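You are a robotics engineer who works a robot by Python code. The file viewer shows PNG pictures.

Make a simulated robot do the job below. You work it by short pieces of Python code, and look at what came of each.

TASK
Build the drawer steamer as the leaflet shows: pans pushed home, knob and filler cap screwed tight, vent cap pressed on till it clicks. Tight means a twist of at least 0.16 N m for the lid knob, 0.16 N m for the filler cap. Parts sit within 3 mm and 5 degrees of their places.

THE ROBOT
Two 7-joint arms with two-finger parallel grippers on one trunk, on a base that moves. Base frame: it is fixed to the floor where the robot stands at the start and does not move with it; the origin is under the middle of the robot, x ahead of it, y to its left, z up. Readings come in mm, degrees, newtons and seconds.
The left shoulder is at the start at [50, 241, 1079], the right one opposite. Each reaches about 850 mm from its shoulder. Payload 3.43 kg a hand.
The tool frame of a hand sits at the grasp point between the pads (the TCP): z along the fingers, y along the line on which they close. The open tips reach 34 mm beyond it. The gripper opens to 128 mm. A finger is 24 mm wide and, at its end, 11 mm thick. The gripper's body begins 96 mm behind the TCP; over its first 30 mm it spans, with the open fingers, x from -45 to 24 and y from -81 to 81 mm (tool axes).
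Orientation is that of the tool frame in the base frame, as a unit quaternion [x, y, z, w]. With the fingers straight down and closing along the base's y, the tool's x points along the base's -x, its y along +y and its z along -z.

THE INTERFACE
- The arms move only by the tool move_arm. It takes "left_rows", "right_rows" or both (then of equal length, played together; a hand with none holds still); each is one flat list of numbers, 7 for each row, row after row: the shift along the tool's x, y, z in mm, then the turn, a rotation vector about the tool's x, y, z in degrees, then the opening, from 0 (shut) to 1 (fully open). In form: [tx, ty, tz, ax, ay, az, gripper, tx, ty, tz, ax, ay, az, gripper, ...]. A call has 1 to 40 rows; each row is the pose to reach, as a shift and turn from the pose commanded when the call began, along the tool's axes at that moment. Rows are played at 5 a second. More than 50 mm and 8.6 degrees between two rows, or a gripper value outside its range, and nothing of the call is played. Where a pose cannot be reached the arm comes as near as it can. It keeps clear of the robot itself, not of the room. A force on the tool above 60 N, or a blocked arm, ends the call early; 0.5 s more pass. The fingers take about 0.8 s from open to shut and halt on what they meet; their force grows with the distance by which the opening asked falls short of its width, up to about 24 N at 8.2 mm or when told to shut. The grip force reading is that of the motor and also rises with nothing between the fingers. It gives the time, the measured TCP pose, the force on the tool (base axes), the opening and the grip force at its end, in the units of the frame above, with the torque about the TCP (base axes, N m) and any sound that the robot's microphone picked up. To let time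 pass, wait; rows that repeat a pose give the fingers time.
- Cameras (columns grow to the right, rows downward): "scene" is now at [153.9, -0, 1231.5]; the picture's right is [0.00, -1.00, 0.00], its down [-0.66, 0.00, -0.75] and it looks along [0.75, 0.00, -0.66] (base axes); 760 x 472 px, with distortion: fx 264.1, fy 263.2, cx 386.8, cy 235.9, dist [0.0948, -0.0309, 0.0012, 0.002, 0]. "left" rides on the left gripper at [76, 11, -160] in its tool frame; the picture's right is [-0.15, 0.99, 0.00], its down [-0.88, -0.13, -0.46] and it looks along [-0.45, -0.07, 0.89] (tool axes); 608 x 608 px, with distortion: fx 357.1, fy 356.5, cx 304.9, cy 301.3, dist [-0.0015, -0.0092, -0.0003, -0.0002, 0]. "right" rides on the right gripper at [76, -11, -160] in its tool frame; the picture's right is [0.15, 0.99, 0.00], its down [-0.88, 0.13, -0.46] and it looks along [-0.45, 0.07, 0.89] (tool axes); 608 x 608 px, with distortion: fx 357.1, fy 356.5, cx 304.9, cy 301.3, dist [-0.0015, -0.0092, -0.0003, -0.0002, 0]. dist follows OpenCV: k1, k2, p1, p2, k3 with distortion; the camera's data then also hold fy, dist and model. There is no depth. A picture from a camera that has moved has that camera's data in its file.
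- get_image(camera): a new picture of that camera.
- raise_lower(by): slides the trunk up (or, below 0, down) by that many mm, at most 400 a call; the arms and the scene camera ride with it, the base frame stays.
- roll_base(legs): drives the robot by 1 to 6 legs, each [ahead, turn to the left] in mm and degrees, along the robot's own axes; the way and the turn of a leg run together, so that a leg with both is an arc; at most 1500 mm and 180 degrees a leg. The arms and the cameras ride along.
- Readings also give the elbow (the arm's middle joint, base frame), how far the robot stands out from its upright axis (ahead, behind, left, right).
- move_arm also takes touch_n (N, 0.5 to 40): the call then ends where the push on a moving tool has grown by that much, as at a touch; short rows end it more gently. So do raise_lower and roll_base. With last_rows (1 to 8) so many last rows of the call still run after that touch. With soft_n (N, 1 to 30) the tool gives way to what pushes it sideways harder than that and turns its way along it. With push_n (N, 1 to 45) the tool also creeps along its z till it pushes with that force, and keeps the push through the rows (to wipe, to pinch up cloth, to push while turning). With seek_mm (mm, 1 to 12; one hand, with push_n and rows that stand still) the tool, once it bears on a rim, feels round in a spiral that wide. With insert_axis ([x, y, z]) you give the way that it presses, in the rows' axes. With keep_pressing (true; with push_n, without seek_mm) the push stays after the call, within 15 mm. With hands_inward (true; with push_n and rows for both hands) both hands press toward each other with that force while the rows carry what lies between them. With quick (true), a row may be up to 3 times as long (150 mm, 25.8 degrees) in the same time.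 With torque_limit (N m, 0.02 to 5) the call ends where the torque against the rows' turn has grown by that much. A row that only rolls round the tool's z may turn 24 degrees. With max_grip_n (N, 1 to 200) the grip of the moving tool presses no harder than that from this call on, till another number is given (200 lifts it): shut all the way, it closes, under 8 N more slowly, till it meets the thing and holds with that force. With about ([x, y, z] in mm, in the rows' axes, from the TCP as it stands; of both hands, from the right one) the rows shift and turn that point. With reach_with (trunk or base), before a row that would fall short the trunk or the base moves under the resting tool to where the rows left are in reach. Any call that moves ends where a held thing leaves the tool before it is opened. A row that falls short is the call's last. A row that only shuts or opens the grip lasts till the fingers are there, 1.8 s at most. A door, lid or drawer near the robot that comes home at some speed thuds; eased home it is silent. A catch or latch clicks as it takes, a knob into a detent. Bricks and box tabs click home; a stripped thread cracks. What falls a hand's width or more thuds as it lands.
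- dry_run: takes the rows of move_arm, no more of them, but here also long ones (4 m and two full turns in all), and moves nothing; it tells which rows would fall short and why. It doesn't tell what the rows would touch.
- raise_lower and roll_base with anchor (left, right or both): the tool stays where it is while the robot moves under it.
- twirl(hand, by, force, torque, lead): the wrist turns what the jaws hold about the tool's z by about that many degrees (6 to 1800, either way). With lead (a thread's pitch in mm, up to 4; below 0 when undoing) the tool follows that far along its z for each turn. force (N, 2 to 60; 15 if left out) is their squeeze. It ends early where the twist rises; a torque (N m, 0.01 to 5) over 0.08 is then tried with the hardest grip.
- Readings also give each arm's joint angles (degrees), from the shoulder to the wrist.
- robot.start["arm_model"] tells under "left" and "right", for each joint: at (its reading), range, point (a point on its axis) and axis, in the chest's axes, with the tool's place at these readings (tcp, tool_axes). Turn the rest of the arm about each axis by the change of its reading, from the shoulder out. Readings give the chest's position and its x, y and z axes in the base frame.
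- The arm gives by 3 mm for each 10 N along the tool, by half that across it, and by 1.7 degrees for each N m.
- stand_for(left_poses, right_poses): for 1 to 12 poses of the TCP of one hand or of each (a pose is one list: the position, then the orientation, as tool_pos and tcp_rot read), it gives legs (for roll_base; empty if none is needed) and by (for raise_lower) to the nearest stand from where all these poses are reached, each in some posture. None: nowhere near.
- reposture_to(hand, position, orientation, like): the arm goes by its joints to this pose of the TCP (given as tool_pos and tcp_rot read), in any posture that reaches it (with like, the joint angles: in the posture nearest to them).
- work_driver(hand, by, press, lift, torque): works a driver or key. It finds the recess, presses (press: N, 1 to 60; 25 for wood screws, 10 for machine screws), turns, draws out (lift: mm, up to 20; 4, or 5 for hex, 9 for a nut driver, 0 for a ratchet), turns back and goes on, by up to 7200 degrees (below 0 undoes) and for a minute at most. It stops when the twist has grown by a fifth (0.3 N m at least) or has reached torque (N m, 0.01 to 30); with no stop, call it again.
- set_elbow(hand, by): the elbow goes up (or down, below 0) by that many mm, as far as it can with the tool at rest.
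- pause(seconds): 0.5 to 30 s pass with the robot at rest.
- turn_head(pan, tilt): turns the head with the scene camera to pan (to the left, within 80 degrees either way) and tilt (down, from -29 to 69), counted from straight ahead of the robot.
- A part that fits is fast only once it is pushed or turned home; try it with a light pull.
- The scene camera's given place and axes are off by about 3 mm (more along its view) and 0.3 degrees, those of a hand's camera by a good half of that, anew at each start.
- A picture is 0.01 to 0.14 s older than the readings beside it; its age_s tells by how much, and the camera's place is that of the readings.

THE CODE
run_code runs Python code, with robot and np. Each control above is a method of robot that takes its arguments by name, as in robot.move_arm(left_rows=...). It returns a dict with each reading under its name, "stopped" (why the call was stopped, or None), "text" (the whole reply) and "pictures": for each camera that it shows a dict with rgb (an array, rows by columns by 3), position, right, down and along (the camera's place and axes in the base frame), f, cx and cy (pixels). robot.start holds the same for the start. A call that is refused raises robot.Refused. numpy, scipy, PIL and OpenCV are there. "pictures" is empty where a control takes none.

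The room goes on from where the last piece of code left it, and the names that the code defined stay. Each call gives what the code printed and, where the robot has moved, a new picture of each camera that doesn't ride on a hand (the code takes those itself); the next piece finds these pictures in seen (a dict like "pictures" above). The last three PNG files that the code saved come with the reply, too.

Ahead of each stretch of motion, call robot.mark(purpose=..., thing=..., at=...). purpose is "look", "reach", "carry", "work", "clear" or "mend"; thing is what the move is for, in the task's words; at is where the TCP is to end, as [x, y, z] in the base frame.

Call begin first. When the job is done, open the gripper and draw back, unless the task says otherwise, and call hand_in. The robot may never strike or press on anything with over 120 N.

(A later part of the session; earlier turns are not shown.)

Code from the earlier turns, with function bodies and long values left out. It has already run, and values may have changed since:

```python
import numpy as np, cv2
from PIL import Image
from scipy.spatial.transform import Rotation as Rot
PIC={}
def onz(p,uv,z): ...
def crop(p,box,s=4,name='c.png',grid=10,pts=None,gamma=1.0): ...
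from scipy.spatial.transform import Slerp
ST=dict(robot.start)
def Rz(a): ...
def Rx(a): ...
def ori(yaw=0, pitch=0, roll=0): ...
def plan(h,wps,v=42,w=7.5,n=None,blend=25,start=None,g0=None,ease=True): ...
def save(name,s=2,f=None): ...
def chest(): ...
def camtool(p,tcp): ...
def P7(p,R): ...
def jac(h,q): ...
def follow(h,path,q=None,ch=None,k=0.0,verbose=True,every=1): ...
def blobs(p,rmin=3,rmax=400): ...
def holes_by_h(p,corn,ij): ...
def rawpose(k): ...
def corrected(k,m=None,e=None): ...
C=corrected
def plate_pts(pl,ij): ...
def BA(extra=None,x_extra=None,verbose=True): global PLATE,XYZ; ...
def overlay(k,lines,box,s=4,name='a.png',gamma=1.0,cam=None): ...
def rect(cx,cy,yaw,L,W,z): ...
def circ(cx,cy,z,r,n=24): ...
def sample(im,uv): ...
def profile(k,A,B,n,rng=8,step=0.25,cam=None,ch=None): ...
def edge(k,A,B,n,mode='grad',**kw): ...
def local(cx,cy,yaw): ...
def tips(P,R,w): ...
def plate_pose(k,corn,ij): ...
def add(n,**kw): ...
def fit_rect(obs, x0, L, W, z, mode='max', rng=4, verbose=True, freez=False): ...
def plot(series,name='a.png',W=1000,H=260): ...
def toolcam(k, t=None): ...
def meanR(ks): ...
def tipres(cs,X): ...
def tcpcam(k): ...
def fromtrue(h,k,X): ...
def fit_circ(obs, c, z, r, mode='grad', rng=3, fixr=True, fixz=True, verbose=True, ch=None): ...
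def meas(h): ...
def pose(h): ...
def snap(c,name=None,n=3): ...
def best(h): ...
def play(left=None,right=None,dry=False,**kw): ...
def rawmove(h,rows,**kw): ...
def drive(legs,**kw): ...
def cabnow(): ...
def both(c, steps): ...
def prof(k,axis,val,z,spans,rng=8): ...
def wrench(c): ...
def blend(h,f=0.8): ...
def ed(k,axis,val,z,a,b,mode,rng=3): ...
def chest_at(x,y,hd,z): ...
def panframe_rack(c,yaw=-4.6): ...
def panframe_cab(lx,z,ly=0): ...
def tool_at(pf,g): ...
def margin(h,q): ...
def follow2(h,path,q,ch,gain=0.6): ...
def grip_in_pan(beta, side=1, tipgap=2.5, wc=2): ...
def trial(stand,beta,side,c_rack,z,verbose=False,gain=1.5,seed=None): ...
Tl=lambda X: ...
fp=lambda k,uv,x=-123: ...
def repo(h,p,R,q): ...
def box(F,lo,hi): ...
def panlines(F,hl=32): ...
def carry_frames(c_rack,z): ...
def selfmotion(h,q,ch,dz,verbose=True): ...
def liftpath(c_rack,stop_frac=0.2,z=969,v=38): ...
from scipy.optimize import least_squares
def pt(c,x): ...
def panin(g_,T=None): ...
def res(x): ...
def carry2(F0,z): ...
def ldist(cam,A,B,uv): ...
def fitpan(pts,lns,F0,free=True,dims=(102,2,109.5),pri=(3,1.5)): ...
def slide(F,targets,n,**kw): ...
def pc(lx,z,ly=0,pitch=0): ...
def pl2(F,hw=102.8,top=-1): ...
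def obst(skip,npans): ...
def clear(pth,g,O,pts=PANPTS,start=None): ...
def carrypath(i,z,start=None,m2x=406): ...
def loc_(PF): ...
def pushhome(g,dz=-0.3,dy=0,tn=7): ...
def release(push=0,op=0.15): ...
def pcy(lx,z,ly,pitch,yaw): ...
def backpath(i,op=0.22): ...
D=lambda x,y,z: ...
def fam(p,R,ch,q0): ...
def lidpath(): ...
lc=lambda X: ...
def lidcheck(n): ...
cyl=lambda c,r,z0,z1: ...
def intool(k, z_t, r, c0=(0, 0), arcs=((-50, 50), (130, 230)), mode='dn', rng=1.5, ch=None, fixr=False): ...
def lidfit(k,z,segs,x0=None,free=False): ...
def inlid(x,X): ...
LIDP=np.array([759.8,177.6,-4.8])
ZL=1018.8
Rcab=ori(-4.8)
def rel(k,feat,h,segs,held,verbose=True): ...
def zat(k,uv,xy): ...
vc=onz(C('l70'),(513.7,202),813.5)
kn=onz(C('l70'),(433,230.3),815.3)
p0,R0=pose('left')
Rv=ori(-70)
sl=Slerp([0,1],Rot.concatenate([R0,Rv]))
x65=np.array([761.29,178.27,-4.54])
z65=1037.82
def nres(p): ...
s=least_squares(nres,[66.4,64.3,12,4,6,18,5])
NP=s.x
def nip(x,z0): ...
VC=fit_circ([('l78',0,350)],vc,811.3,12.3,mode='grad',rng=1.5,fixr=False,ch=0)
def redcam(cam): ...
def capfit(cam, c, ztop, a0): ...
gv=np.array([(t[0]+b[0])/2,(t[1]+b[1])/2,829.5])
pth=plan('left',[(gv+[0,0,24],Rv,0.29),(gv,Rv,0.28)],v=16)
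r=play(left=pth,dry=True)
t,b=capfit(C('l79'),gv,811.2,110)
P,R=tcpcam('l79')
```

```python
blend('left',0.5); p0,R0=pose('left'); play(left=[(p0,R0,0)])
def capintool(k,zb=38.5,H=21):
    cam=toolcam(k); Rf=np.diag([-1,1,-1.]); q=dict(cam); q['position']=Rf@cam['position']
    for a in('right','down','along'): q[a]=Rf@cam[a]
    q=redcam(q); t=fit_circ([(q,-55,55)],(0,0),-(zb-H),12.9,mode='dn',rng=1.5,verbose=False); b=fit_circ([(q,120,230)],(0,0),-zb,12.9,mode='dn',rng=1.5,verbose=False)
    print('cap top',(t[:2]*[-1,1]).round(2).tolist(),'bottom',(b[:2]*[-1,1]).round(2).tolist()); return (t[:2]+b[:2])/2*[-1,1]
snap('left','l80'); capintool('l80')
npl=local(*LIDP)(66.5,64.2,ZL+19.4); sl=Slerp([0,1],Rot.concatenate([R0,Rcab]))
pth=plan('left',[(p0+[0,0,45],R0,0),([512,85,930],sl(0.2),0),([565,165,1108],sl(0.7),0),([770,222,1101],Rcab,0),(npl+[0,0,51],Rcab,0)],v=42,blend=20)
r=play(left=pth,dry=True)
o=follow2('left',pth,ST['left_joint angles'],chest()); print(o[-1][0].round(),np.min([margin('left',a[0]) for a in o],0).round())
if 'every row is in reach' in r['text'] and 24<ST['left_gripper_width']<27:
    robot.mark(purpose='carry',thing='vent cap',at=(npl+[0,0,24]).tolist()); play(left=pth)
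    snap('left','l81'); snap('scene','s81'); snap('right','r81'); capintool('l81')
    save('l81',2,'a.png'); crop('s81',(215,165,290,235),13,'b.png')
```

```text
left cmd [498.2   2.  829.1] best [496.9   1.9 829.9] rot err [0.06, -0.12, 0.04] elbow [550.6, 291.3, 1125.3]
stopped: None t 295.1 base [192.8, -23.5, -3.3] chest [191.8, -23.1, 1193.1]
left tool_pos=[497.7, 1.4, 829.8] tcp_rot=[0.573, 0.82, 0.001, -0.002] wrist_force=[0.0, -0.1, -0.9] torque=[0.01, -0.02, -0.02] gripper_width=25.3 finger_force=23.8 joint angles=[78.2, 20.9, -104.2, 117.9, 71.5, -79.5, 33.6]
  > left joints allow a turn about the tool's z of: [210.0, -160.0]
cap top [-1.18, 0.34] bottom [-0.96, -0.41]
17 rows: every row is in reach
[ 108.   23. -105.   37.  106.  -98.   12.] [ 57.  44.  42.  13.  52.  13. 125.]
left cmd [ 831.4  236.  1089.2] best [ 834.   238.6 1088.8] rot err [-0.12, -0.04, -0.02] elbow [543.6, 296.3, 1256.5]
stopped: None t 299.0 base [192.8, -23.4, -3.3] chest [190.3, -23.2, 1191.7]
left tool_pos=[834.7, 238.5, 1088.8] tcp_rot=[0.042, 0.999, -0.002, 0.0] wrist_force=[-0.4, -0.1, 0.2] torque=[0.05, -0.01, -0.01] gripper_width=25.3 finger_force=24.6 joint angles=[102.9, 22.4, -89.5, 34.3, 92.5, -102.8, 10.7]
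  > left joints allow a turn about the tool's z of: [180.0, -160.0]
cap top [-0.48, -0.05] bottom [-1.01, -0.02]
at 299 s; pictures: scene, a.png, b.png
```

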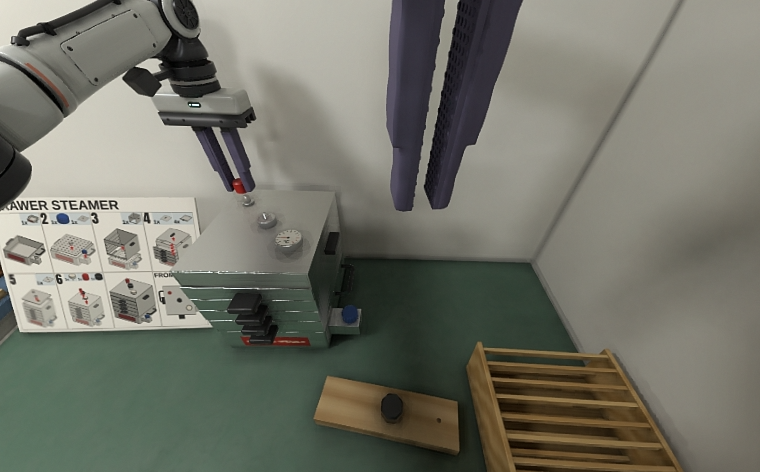

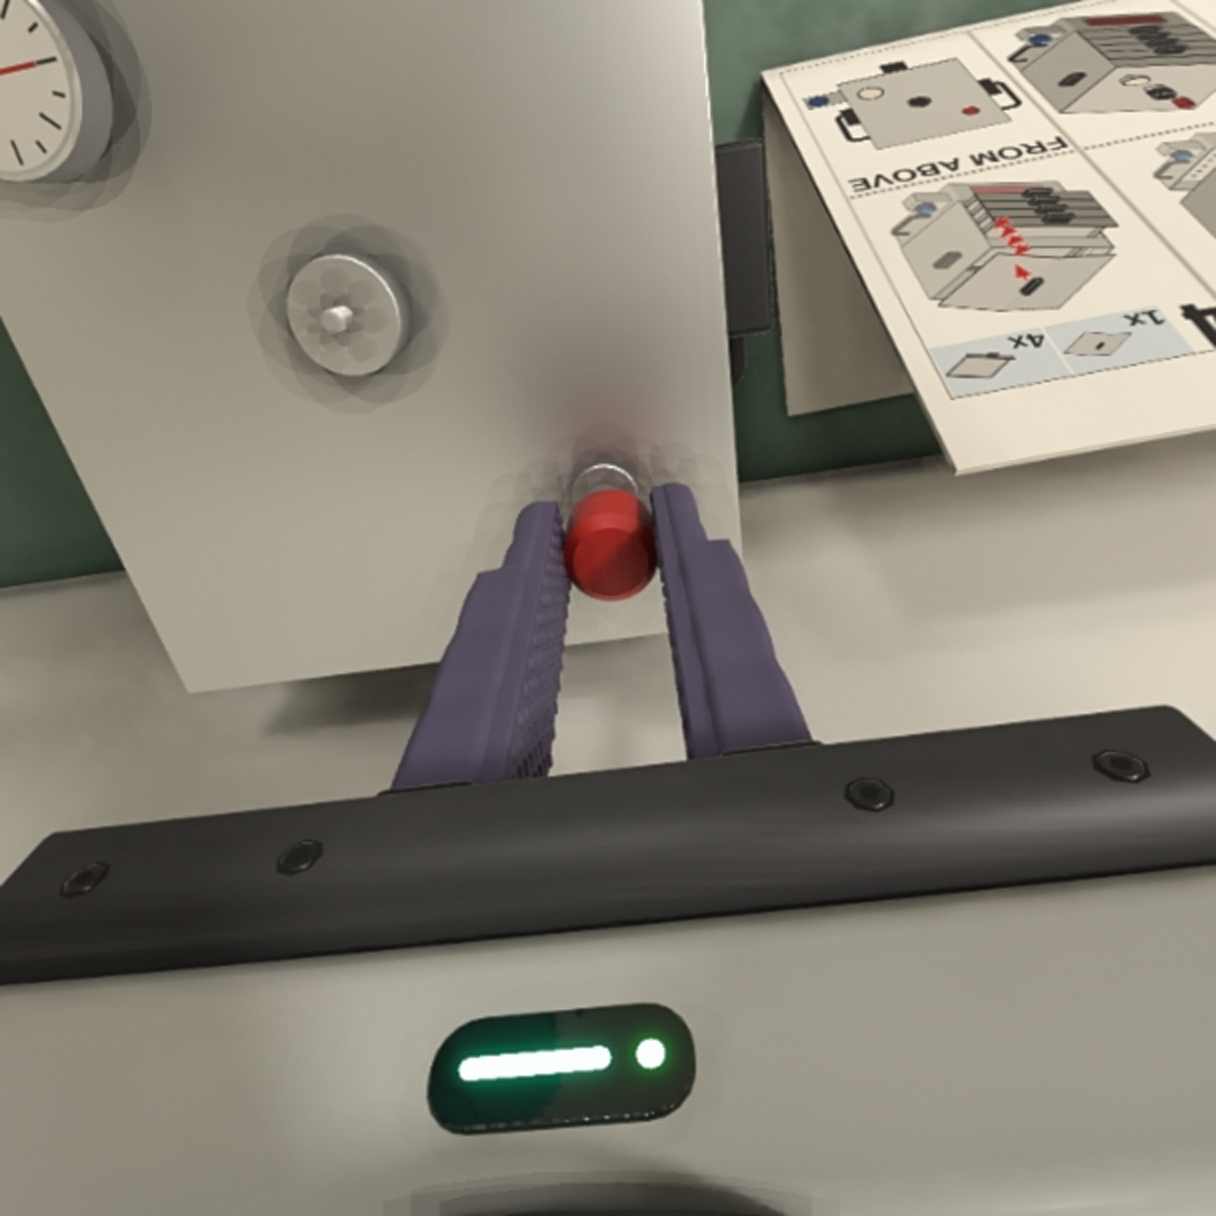

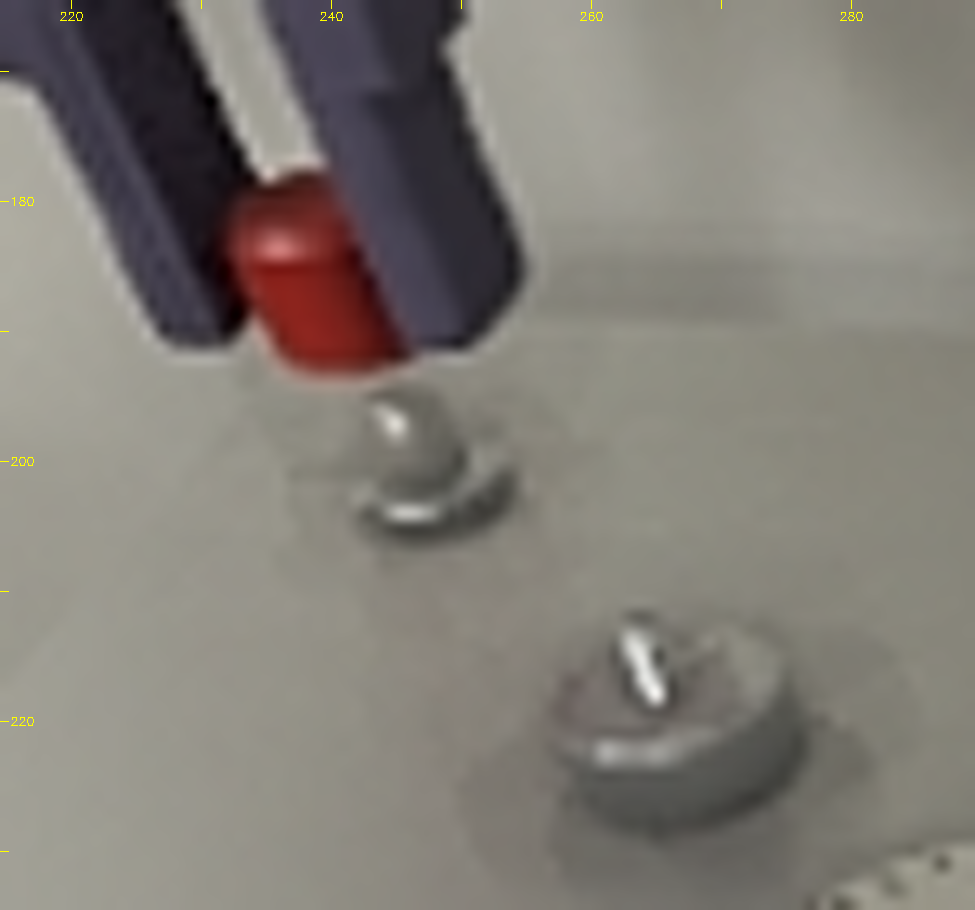

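```python
SEGV=[('L',-70,55),('R',20,85),('B',-70,5)]
hv=capintool('l81'); e,dz=rel('l81',(66.5,64.2),19.4,SEGV,hv); print(e,dz)
x=lidfit('l81',ZL,SEGV,LIDP); c=local(*x[:3])(66.5,64.2,0)
fl=fit_circ([('l81',125,225)],c,ZL+4.7,10.7,mode='max',rng=2); P,R=tcpcam('l81'); print('flange in tool',R.inv().apply(fl[:3]-P))
overlay('l81',nip(x,ZL)+[circ(*(P+R.apply([*hv,38.5])),12.9),circ(*(P+R.apply([*hv,17.5])),12.9)],(265,210,345,310),10,'a.png')
```

```text
cap top [-0.48, -0.05] bottom [-1.01, -0.02]
rect [761.37, 178.61, -4.66, 246.5, 216.52, 1018.8] [('l81', 'L', -0.1), ('l81', 'L', 0.1), ('l81', 'R', 0.0), ('l81', 'R', -0.0), ('l81', 'B', -0.1), ('l81', 'B', 0.1)]
rect [761.23, 178.7, -4.65, 246.5, 216.33, 1019.04] [('l81', 'L', -0.1), ('l81', 'L', 0.1), ('l81', 'R', 0.0), ('l81', 'R', -0.0), ('l81', 'B', -0.1), ('l81', 'B', 0.1)]
lid z 1019.0 target in tool [0.91, -1.41, 50.34] tilt [-0.01, -0.09, -0.02]
[ 1.7 -1.4] 50.34229653630415
rect [761.37, 178.61, -4.66, 246.5, 216.52, 1018.8] [('l81', 'L', -0.1), ('l81', 'L', 0.1), ('l81', 'R', 0.0), ('l81', 'R', -0.0), ('l81', 'B', -0.1), ('l81', 'B', 0.1)]
circ [833.13, 236.93, 1023.5, 10.7] res 0.07 0.23
flange in tool [ 0.5 -1.7 65.3]
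at 299 s; pictures: a.png
```

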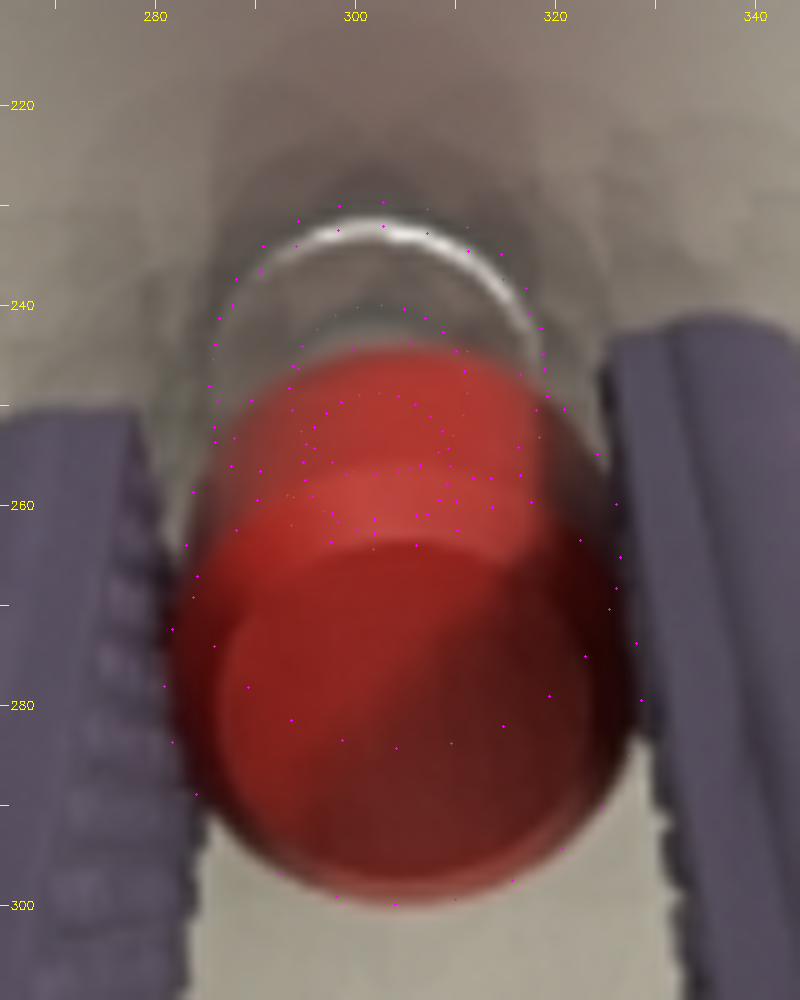

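```python
hv=np.array([-0.6,0]); p0,R0=pose('left'); d=R0.apply([0.9,-1.1,0])
play(left=[(p0+d*0.7+[0,0,-3.5],R0,0),(p0+d+[0,0,-7.5],R0,0),(p0+d+[0,0,-9],R0,0)])
snap('left','l82'); snap('scene','s82'); e,dz=rel('l82',(66.5,64.2),19.4,SEGV,hv); print(e,dz)
x=lidfit('l82',ZL,SEGV,LIDP); c=local(*x[:3])(66.5,64.2,0)
fl=fit_circ([('l82',135,215)],c,ZL+4.7,10.7,mode='max',rng=2); P,R=tcpcam('l82'); print('flange in tool',R.inv().apply(fl[:3]-P))
overlay('l82',nip(x,ZL)+[circ(*(P+R.apply([*hv,38.5])),12.9)],(265,210,345,310),10,'a.png'); crop('s82',(215,165,290,235),13,'b.png')
```

```text
left cmd [ 830.5  235.  1080.2] best [ 831.3  235.7 1079.3] rot err [-0.18, -0.15, 0.01] elbow [544.4, 305.2, 1250.9]
stopped: None t 299.8 base [192.8, -23.5, -3.3] chest [190.4, -23.1, 1191.7]
left tool_pos=[830.6, 235.8, 1079.5] tcp_rot=[0.042, 0.999, -0.002, 0.001] wrist_force=[-0.4, -0.1, 0.5] torque=[0.0, -0.01, 0.0] gripper_width=25.3 finger_force=23.7 joint angles=[102.0, 23.8, -89.2, 37.5, 92.5, -102.0, 12.6]
  > left joints allow a turn about the tool's z of: [180.0, -160.0]
rect [761.25, 178.33, -4.62, 246.5, 216.15, 1018.8] [('l82', 'L', -0.0), ('l82', 'L', 0.0), ('l82', 'R', 0.1), ('l82', 'R', -0.0), ('l82', 'B', -0.0), ('l82', 'B', 0.0)]
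rect [761.34, 178.28, -4.63, 246.5, 216.29, 1018.65] [('l82', 'L', -0.0), ('l82', 'L', 0.0), ('l82', 'R', 0.1), ('l82', 'R', -0.1), ('l82', 'B', -0.0), ('l82', 'B', 0.0)]
lid z 1018.7 target in tool [-0.88, 1.41, 41.21] tilt [-0.13, -0.19, 0.03]
[-0.3  1.4] 41.20726322828882
rect [761.25, 178.33, -4.62, 246.5, 216.15, 1018.8] [('l82', 'L', -0.0), ('l82', 'L', 0.0), ('l82', 'R', 0.1), ('l82', 'R', -0.0), ('l82', 'B', -0.0), ('l82', 'B', 0.0)]
circ [833.06, 236.64, 1023.5, 10.7] res 0.05 0.08
flange in tool [-1.1  1.2 55.8]
at 300 s; pictures: scene, a.png, b.png
```

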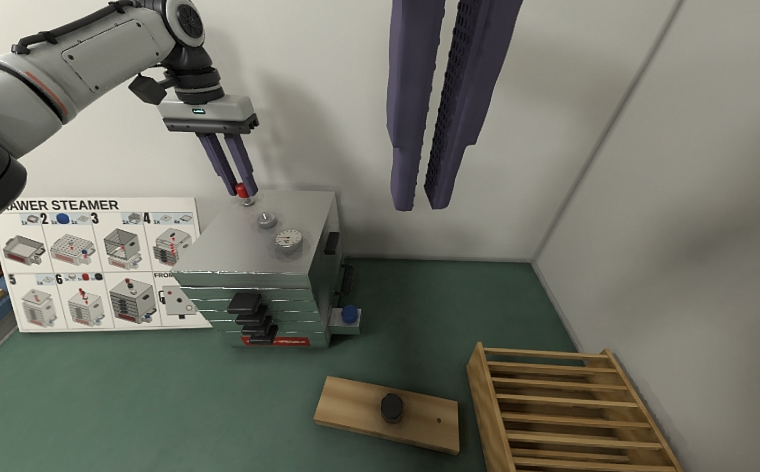

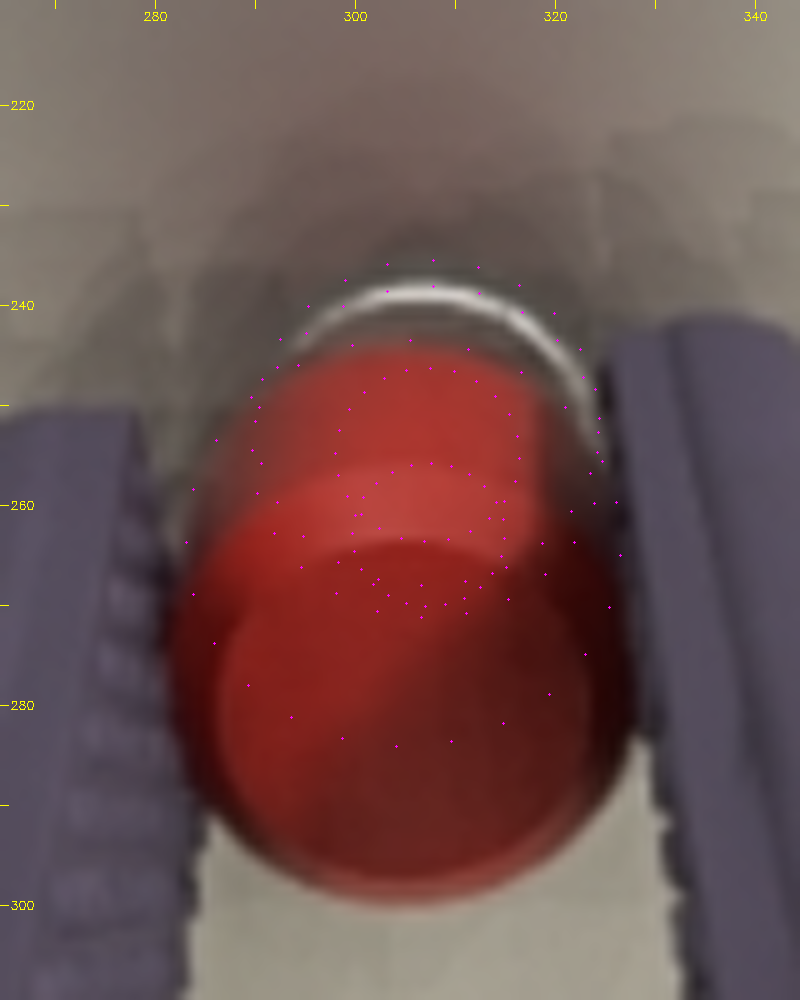

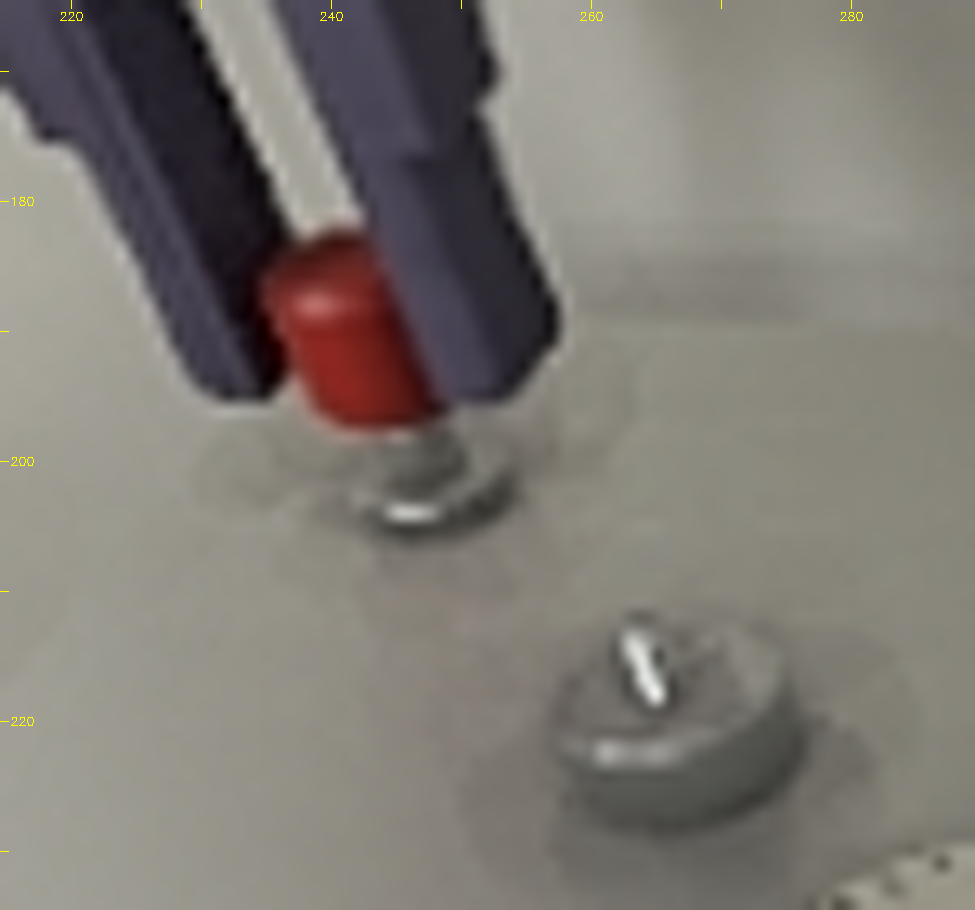

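```python
p0,R0=pose('left'); d=R0.apply([-0.1,0.4,0]); robot.mark(purpose='work',thing='vent cap',at=(p0-[0,0,17]).tolist())
r=play(left=[(p0+d+[0,0,-z],R0,0) for z in(1,3,5,7,9,11,13,15,17,19)],touch_n=6)
snap('left','l83'); snap('scene','s83'); e,dz=rel('l83',(66.5,64.2),19.4,SEGV,hv); print(e,dz); capintool('l83')
crop('l83',(265,210,345,310),10,'a.png'); crop('s83',(215,165,290,235),13,'b.png')
```

```text
left cmd [ 830.6  235.4 1065.1] best [ 830.4  236.5 1065.1] rot err [-0.11, -0.11, -0.03] elbow [544.7, 311.9, 1244.3]
stopped: stopped in row 10 (left hand): the force on the tool changed by as much as was asked; the commanded pose now lies on the row's line, as far along as the tool got t 302.6 base [192.8, -23.5, -3.3] chest [190.2, -23.1, 1191.7]
left tool_pos=[830.2, 237.2, 1064.8] tcp_rot=[0.042, 0.999, -0.002, 0.001] wrist_force=[0.0, 0.3, 0.9] torque=[0.05, -0.03, 0.01] gripper_width=25.3 finger_force=24.1 joint angles=[100.5, 25.0, -88.8, 39.8, 91.9, -100.8, 13.6]
  > left joints allow a turn about the tool's z of: [180.0, -160.0]
  > stopped in row 10 (left hand): the force on the tool changed by as much as was asked; the commanded pose now lies on the row's line, as far along as the tool got
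rect [760.31, 178.09, -4.68, 246.5, 216.15, 1018.8] [('l83', 'L', -0.0), ('l83', 'L', 0.0), ('l83', 'R', 0.0), ('l83', 'R', -0.0), ('l83', 'B', -0.1), ('l83', 'B', 0.1)]
rect [760.4, 178.03, -4.68, 246.5, 216.28, 1018.66] [('l83', 'L', -0.0), ('l83', 'L', 0.0), ('l83', 'R', 0.0), ('l83', 'R', -0.0), ('l83', 'B', -0.1), ('l83', 'B', 0.1)]
lid z 1018.7 target in tool [-1.35, 0.44, 27.14] tilt [0.01, -0.1, -0.05]
[-0.7  0.4] 27.136782429210573
cap top [-0.53, -0.06] bottom [-1.08, -0.44]
at 303 s; pictures: scene, a.png, b.png
```

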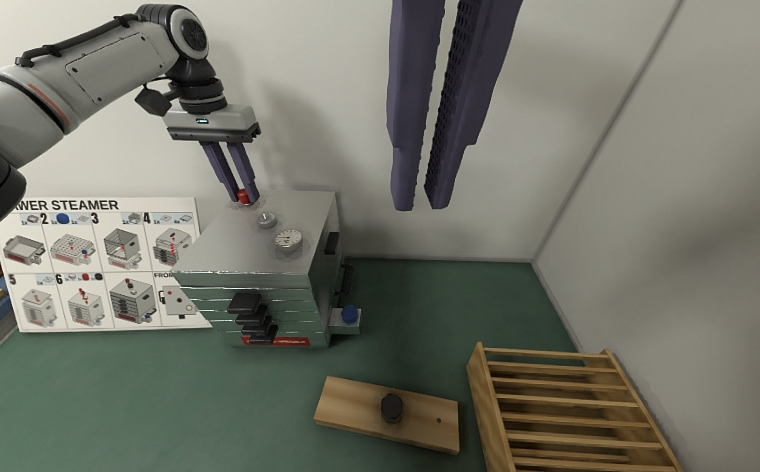

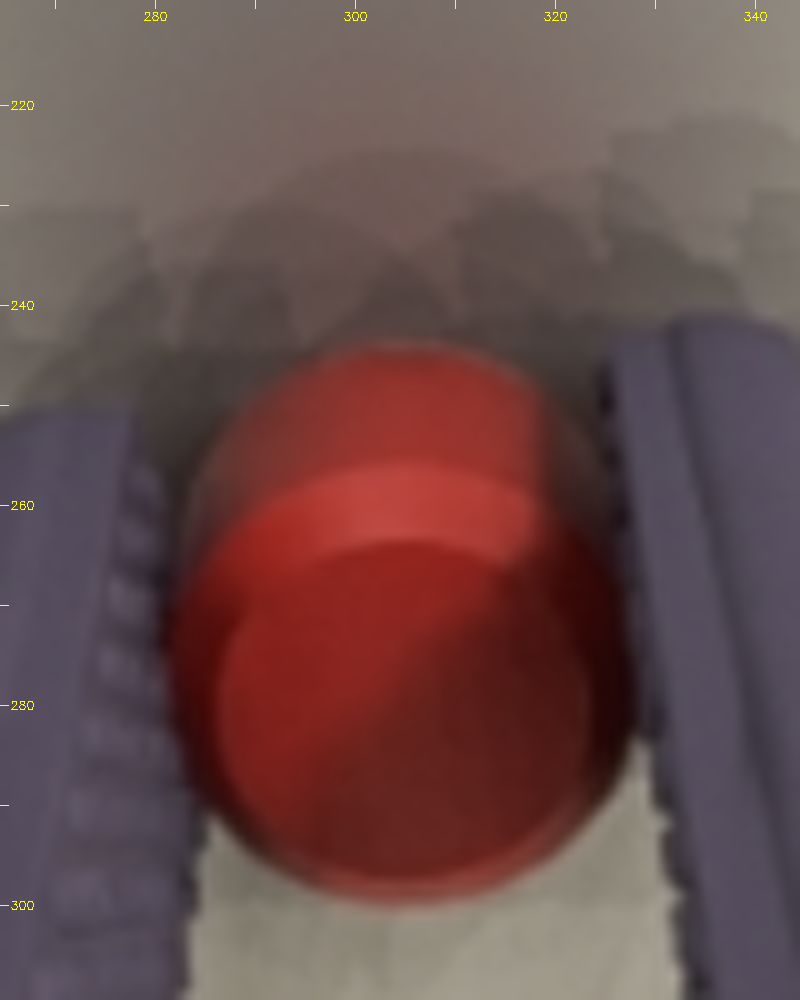

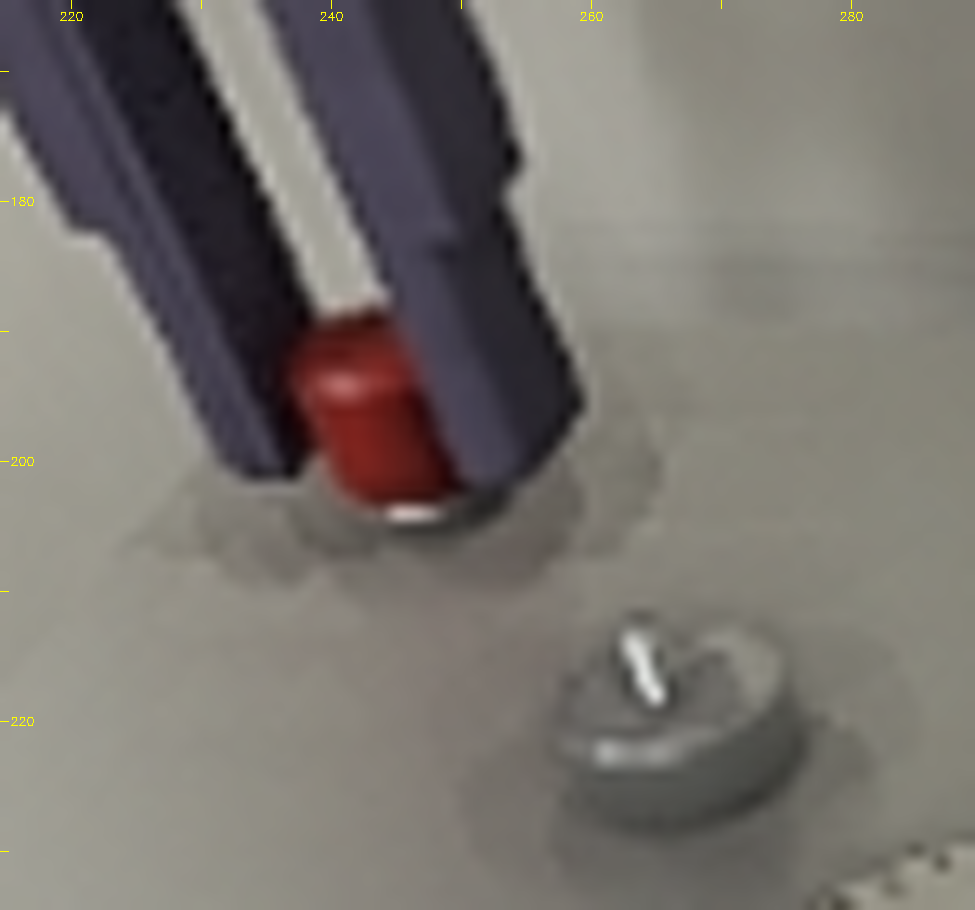

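```python
r=rawmove('left',[[0,0,0,0,0,0,0]]*5,push_n=18)
print([ (k,v) for k,v in r.items() if 'sound' in k or 'hear' in k])
snap('left','l84'); snap('scene','s84'); e,dz=rel('l84',(66.5,64.2),19.4,SEGV,hv); print(e,dz); capintool('l84')
crop('l84',(265,210,345,310),10,'a.png'); crop('s84',(215,165,290,235),13,'b.png')
```

```text
left best [ 831.2  236.3 1063.7] roll 4.8
stopped: None t 306.2 base [192.8, -23.4, -3.3] chest [189.4, -23.4, 1191.9]
left tool_pos=[831.6, 236.3, 1064.1] tcp_rot=[0.042, 0.999, -0.001, 0.007] wrist_force=[3.8, 3.4, 16.7] torque=[0.13, -0.04, 0.0] gripper_width=25.3 finger_force=24.5 joint angles=[100.1, 25.7, -88.5, 41.2, 91.5, -100.1, 14.3]
  > left joints allow a turn about the tool's z of: [180.0, -150.0]
  > heard: snap
[('heard', 'snap')]
rect [760.67, 178.21, -4.66, 246.5, 215.74, 1018.8] [('l84', 'L', -0.1), ('l84', 'L', 0.0), ('l84', 'R', 0.1), ('l84', 'R', -0.0), ('l84', 'B', -0.1), ('l84', 'B', 0.1)]
rect [761.02, 178.0, -4.7, 246.5, 216.2, 1018.27] [('l84', 'L', -0.1), ('l84', 'L', 0.1), ('l84', 'R', 0.0), ('l84', 'R', -0.0), ('l84', 'B', -0.1), ('l84', 'B', 0.1)]
lid z 1018.3 target in tool [-1.13, 0.31, 25.91] tilt [0.1, -0.86, 0.0]
[-0.5  0.3] 25.906726896319903
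cap top [-0.56, -0.01] bottom [-0.96, -0.53]
at 307 s; pictures: scene, a.png, b.png
```

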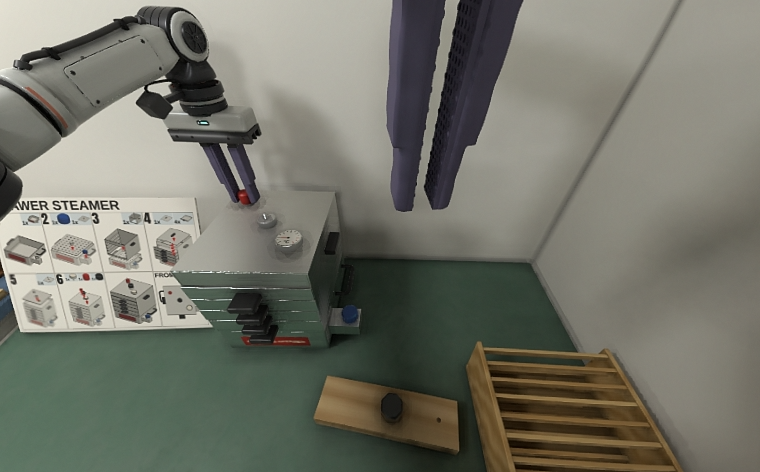

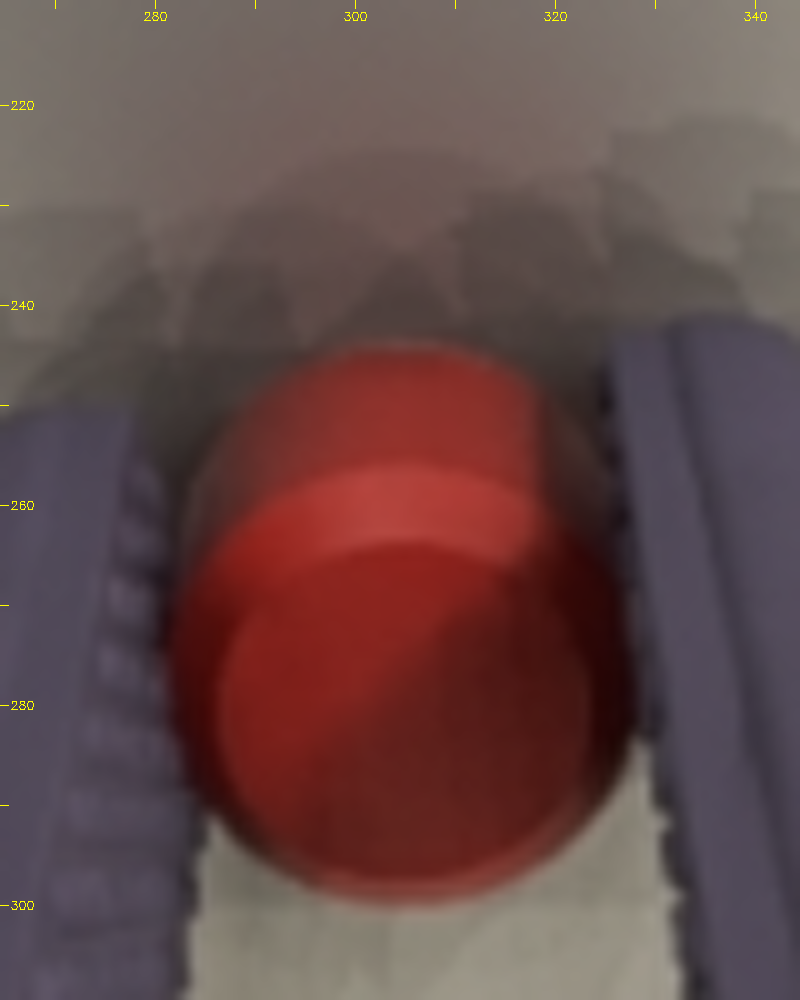

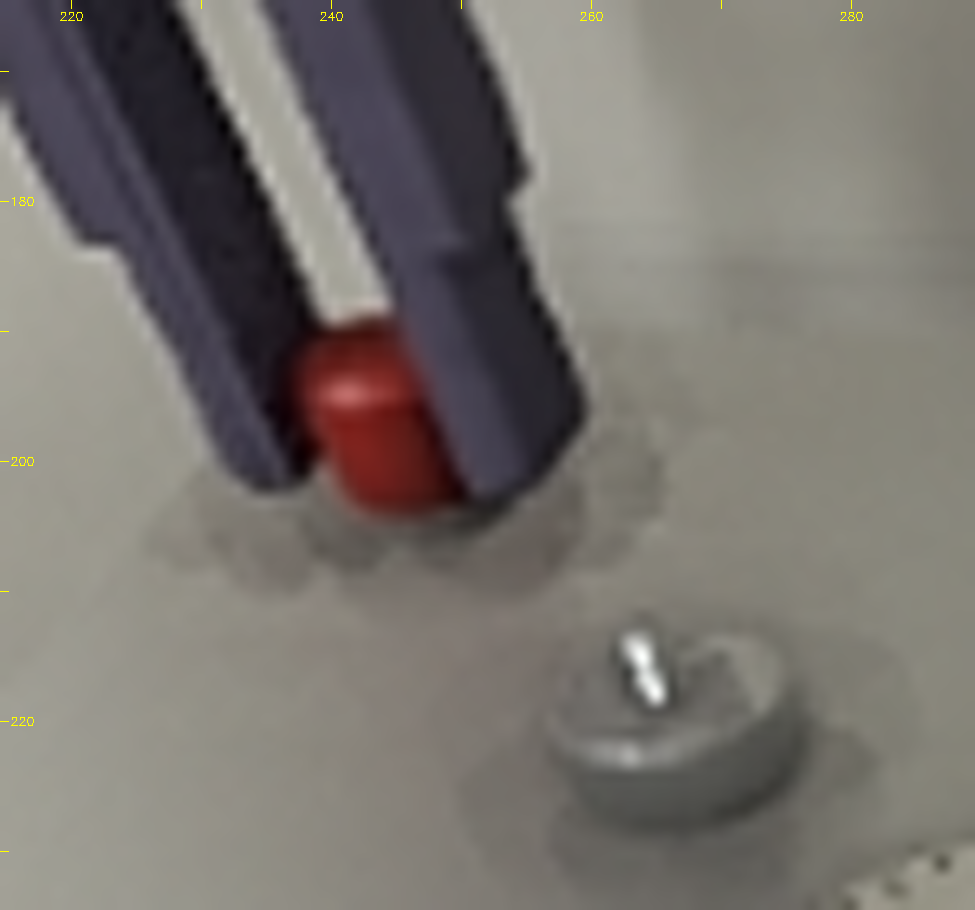

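```python
r=rawmove('left',[[0,0,-z,0,0,0,0] for z in(3,5,6.3,6.3,6.3)]); print(ST['left_mean force'])
```

```text
left best [ 831.4  236.2 1063.7] roll 4.8
stopped: None t 309.8 base [192.8, -23.5, -3.3] chest [189.7, -23.2, 1190.8]
left tool_pos=[831.7, 236.2, 1064.1] tcp_rot=[0.042, 0.999, 0.0, 0.006] wrist_force=[0.6, 2.3, 7.8] torque=[0.1, -0.15, 0.01] gripper_width=25.3 finger_force=24.3 joint angles=[100.2, 25.8, -88.4, 41.3, 91.5, -100.2, 14.4]
  > left joints allow a turn about the tool's z of: [180.0, -150.0]
[1.44, 2.74, 7.77]
at 310 s; pictures: scene
```

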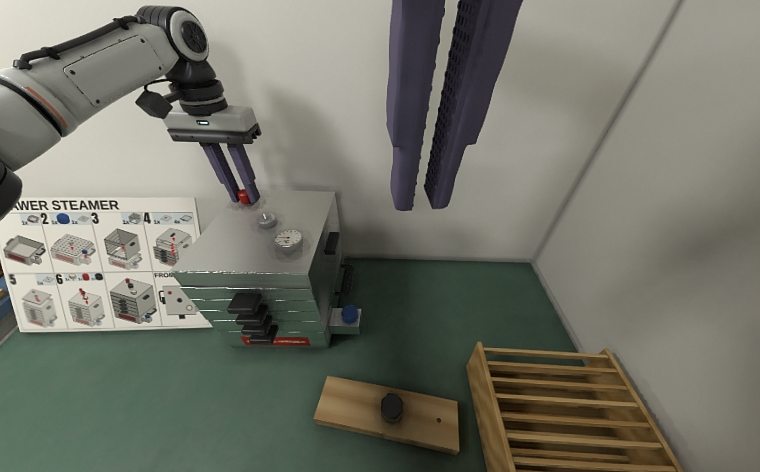

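```python
snap('left','l_a'); snap('scene','s_a'); save('l_a',1.5); save('s_a',2)
for k in ['left_tool_pos','left_tcp_rot','left_wrist_force','left_torque','left_gripper_width','left_finger_force','left_joint angles','head pan, tilt']:
    print(k, ST.get(k))
print([k for k in ST.keys()])
```

```text
left_tool_pos [831.7, 236.2, 1064.1]
left_tcp_rot [0.042, 0.999, 0.0, 0.006]
left_wrist_force [0.6, 2.3, 7.8]
left_torque [0.1, -0.15, 0.01]
left_gripper_width 25.3
left_finger_force 24.3
left_joint angles [100.2, 25.8, -88.4, 41.3, 91.5, -100.2, 14.4]
head pan, tilt [0.0, 41.5]
['stopped', 'text', 'time_s', 'left_tool_pos', 'left_tcp_rot', 'left_wrist_force', 'left_torque', 'left_gripper_width', 'left_finger_force', 'left_joint angles', 'left_elbow', 'right_tool_pos', 'right_tcp_rot', 'right_wrist_force', 'right_torque', 'right_gripper_width', 'right_finger_force', 'right_joint angles', 'right_elbow', 'trunk travel left (down, up)', 'robot x, y, heading', 'stands out', 'chest position', 'chest axes', 'head pan, tilt', 'pictures', 'arm_model', "left joints allow a turn about the tool's z of", "right joints allow a turn about the tool's z of", 'stopped in row 12 (left hand)', 'stopped in row 9 (right hand)', 'stopped in row 7 (right hand)', 'left_mean force', 'right_mean force', 'fingers rolled', 'strokes', 'stopped in row 8 (right hand)', 'right hand out of reach, approached as far as the arm can', 'left hand out of reach, approached as far as the arm can', 'stopped in row 4 (left hand)', 'stopped in row 7 (left hand)', 'stopped in row 6 (left hand)', 'stopped in row 8 (left hand)', 'stopped in row 10 (left hand)', 'heard']
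at 312 s; pictures: l_a.png, s_a.png
```

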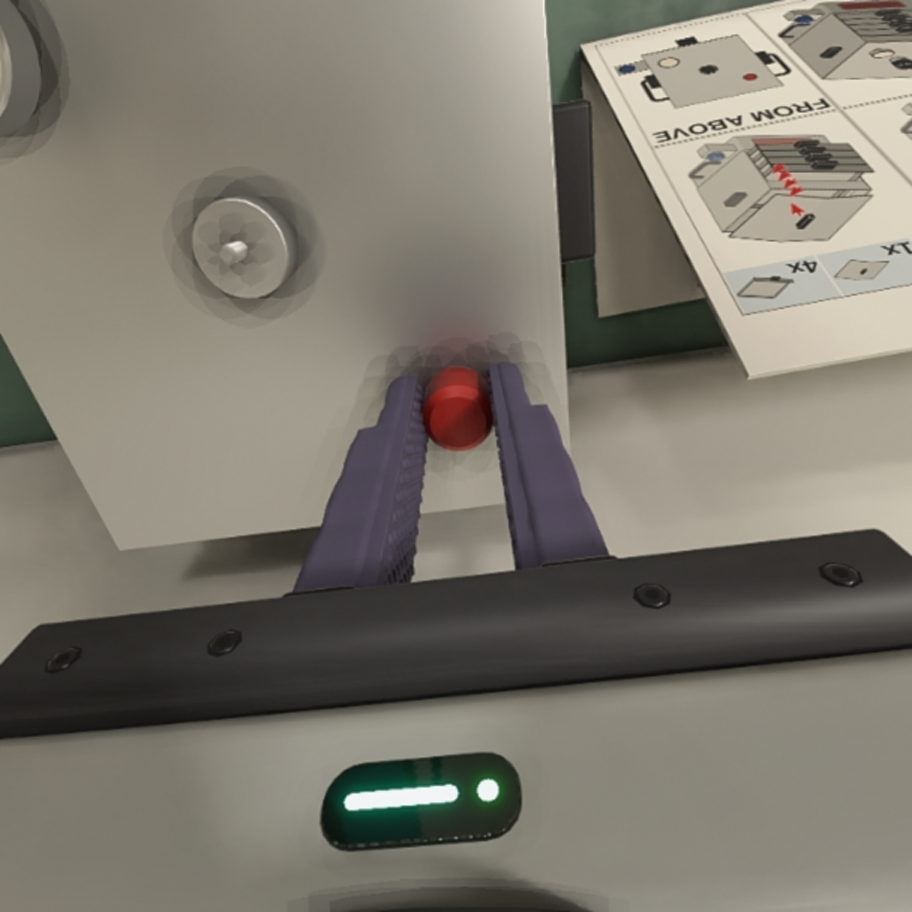

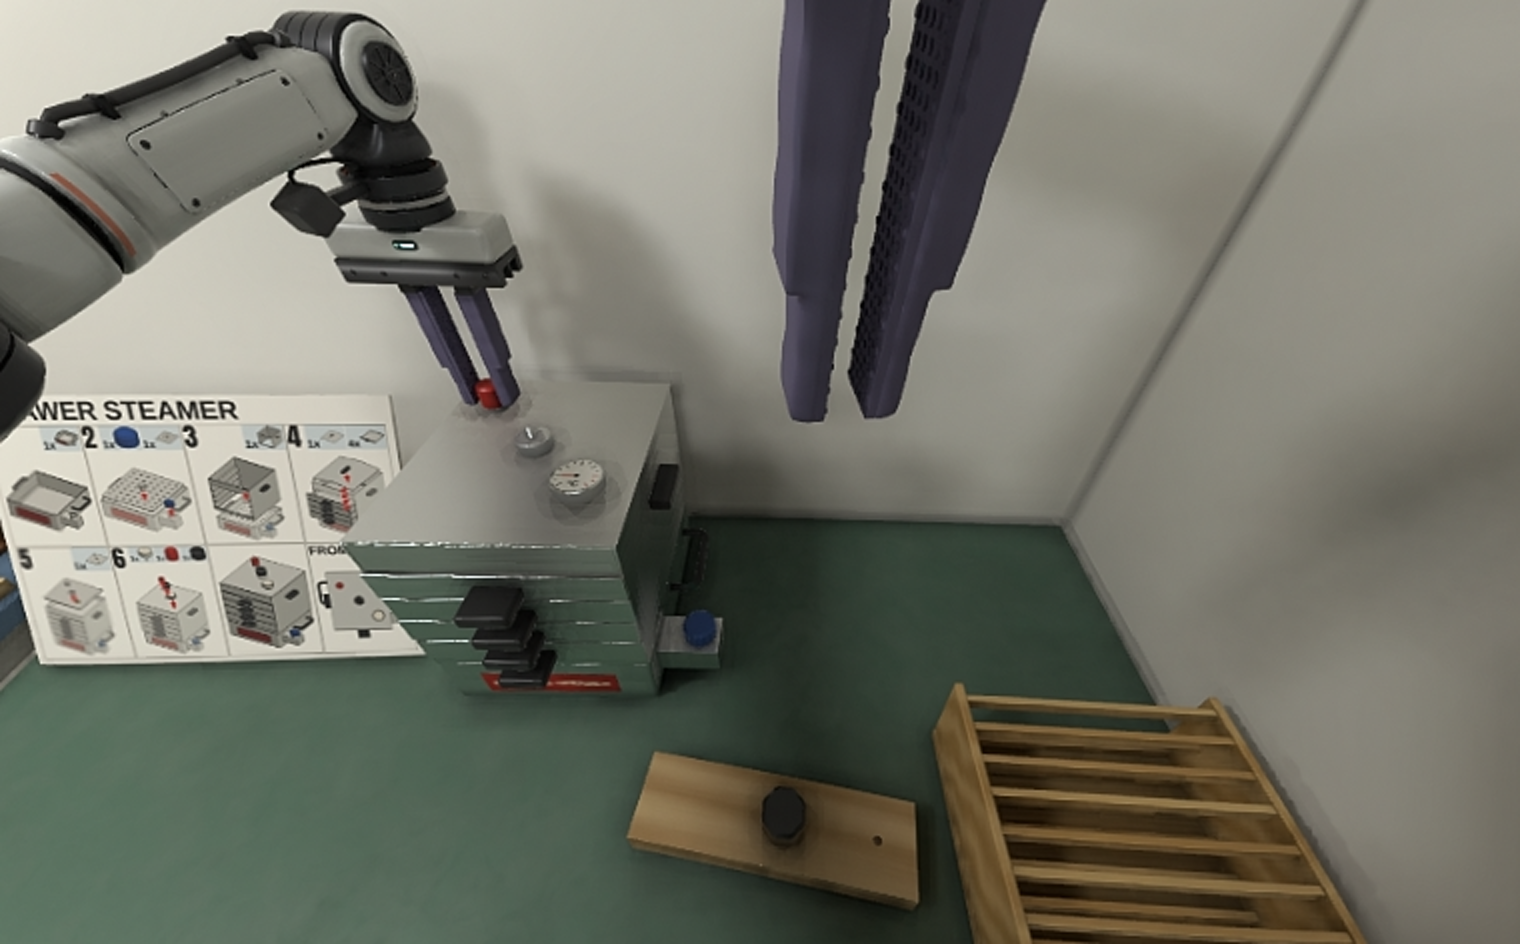

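```python
robot.mark(purpose='work',thing='vent cap',at=[831.4,236.2,1065])
r=rawmove('left',[[0,0,-1.3,0,0,0,0],[0,0,-2.6,0,0,0,0],[0,0,-2.6,0,0,0,0],[0,0,-2.6,0,0,0,0]])
print(r.get('left_mean force'))
```

```text
left best [ 830.8  236.4 1064.4] roll 4.8
stopped: None t 313.2 base [192.8, -23.5, -3.3] chest [190.2, -23.0, 1190.8]
left tool_pos=[831.8, 236.2, 1064.1] tcp_rot=[0.042, 0.999, -0.001, 0.004] wrist_force=[1.2, 2.7, 4.4] torque=[-0.02, -0.19, 0.04] gripper_width=25.3 finger_force=23.4 joint angles=[100.2, 25.7, -88.3, 41.1, 91.5, -100.4, 14.3]
  > left joints allow a turn about the tool's z of: [180.0, -150.0]
[1.63, 3.12, 3.39]
at 313 s; pictures: scene
```

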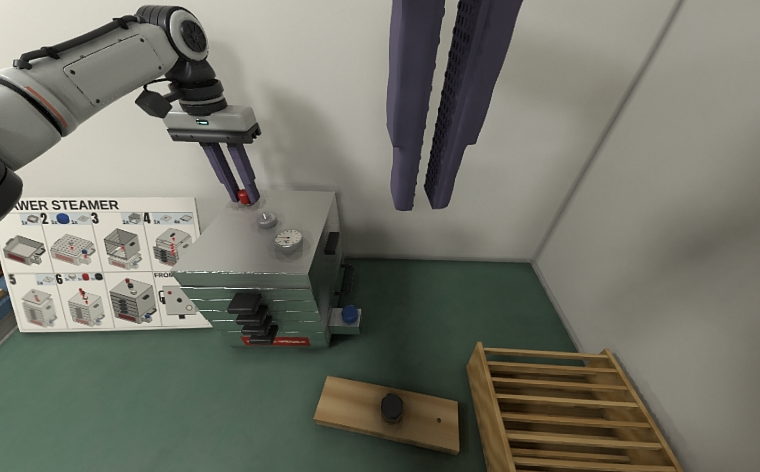

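```python
r=rawmove('left',[[0,0,-1.6,0,0,0,0],[0,0,-3.3,0,0,0,0],[0,0,-3.3,0,0,0,0],[0,0,-3.3,0,0,0,0]])
print(r.get('left_mean force'), r.get('heard'))
snap('left','l_b'); 
a=PIC['l_a']['rgb'][100:330,100:400]; b=PIC['l_b']['rgb'][100:330,100:400]
Image.fromarray(cv2.resize(np.hstack([a,b]),None,fx=2.5,fy=2.5,interpolation=cv2.INTER_CUBIC)).save('c.png')
```

```text
left best [ 830.5  236.7 1064.4] roll 4.9
stopped: None t 316.4 base [192.8, -23.5, -3.3] chest [190.7, -22.1, 1190.4]
left tool_pos=[831.9, 236.2, 1065.6] tcp_rot=[0.043, 0.999, -0.002, 0.001] wrist_force=[-1.1, 1.8, -1.3] torque=[0.09, -0.13, -0.04] gripper_width=25.3 finger_force=24.3 joint angles=[100.3, 25.2, -88.3, 40.3, 91.5, -100.9, 13.9]
  > left joints allow a turn about the tool's z of: [180.0, -160.0]
[0.9, 1.58, -2.27] None
at 317 s; pictures: scene, c.png
```

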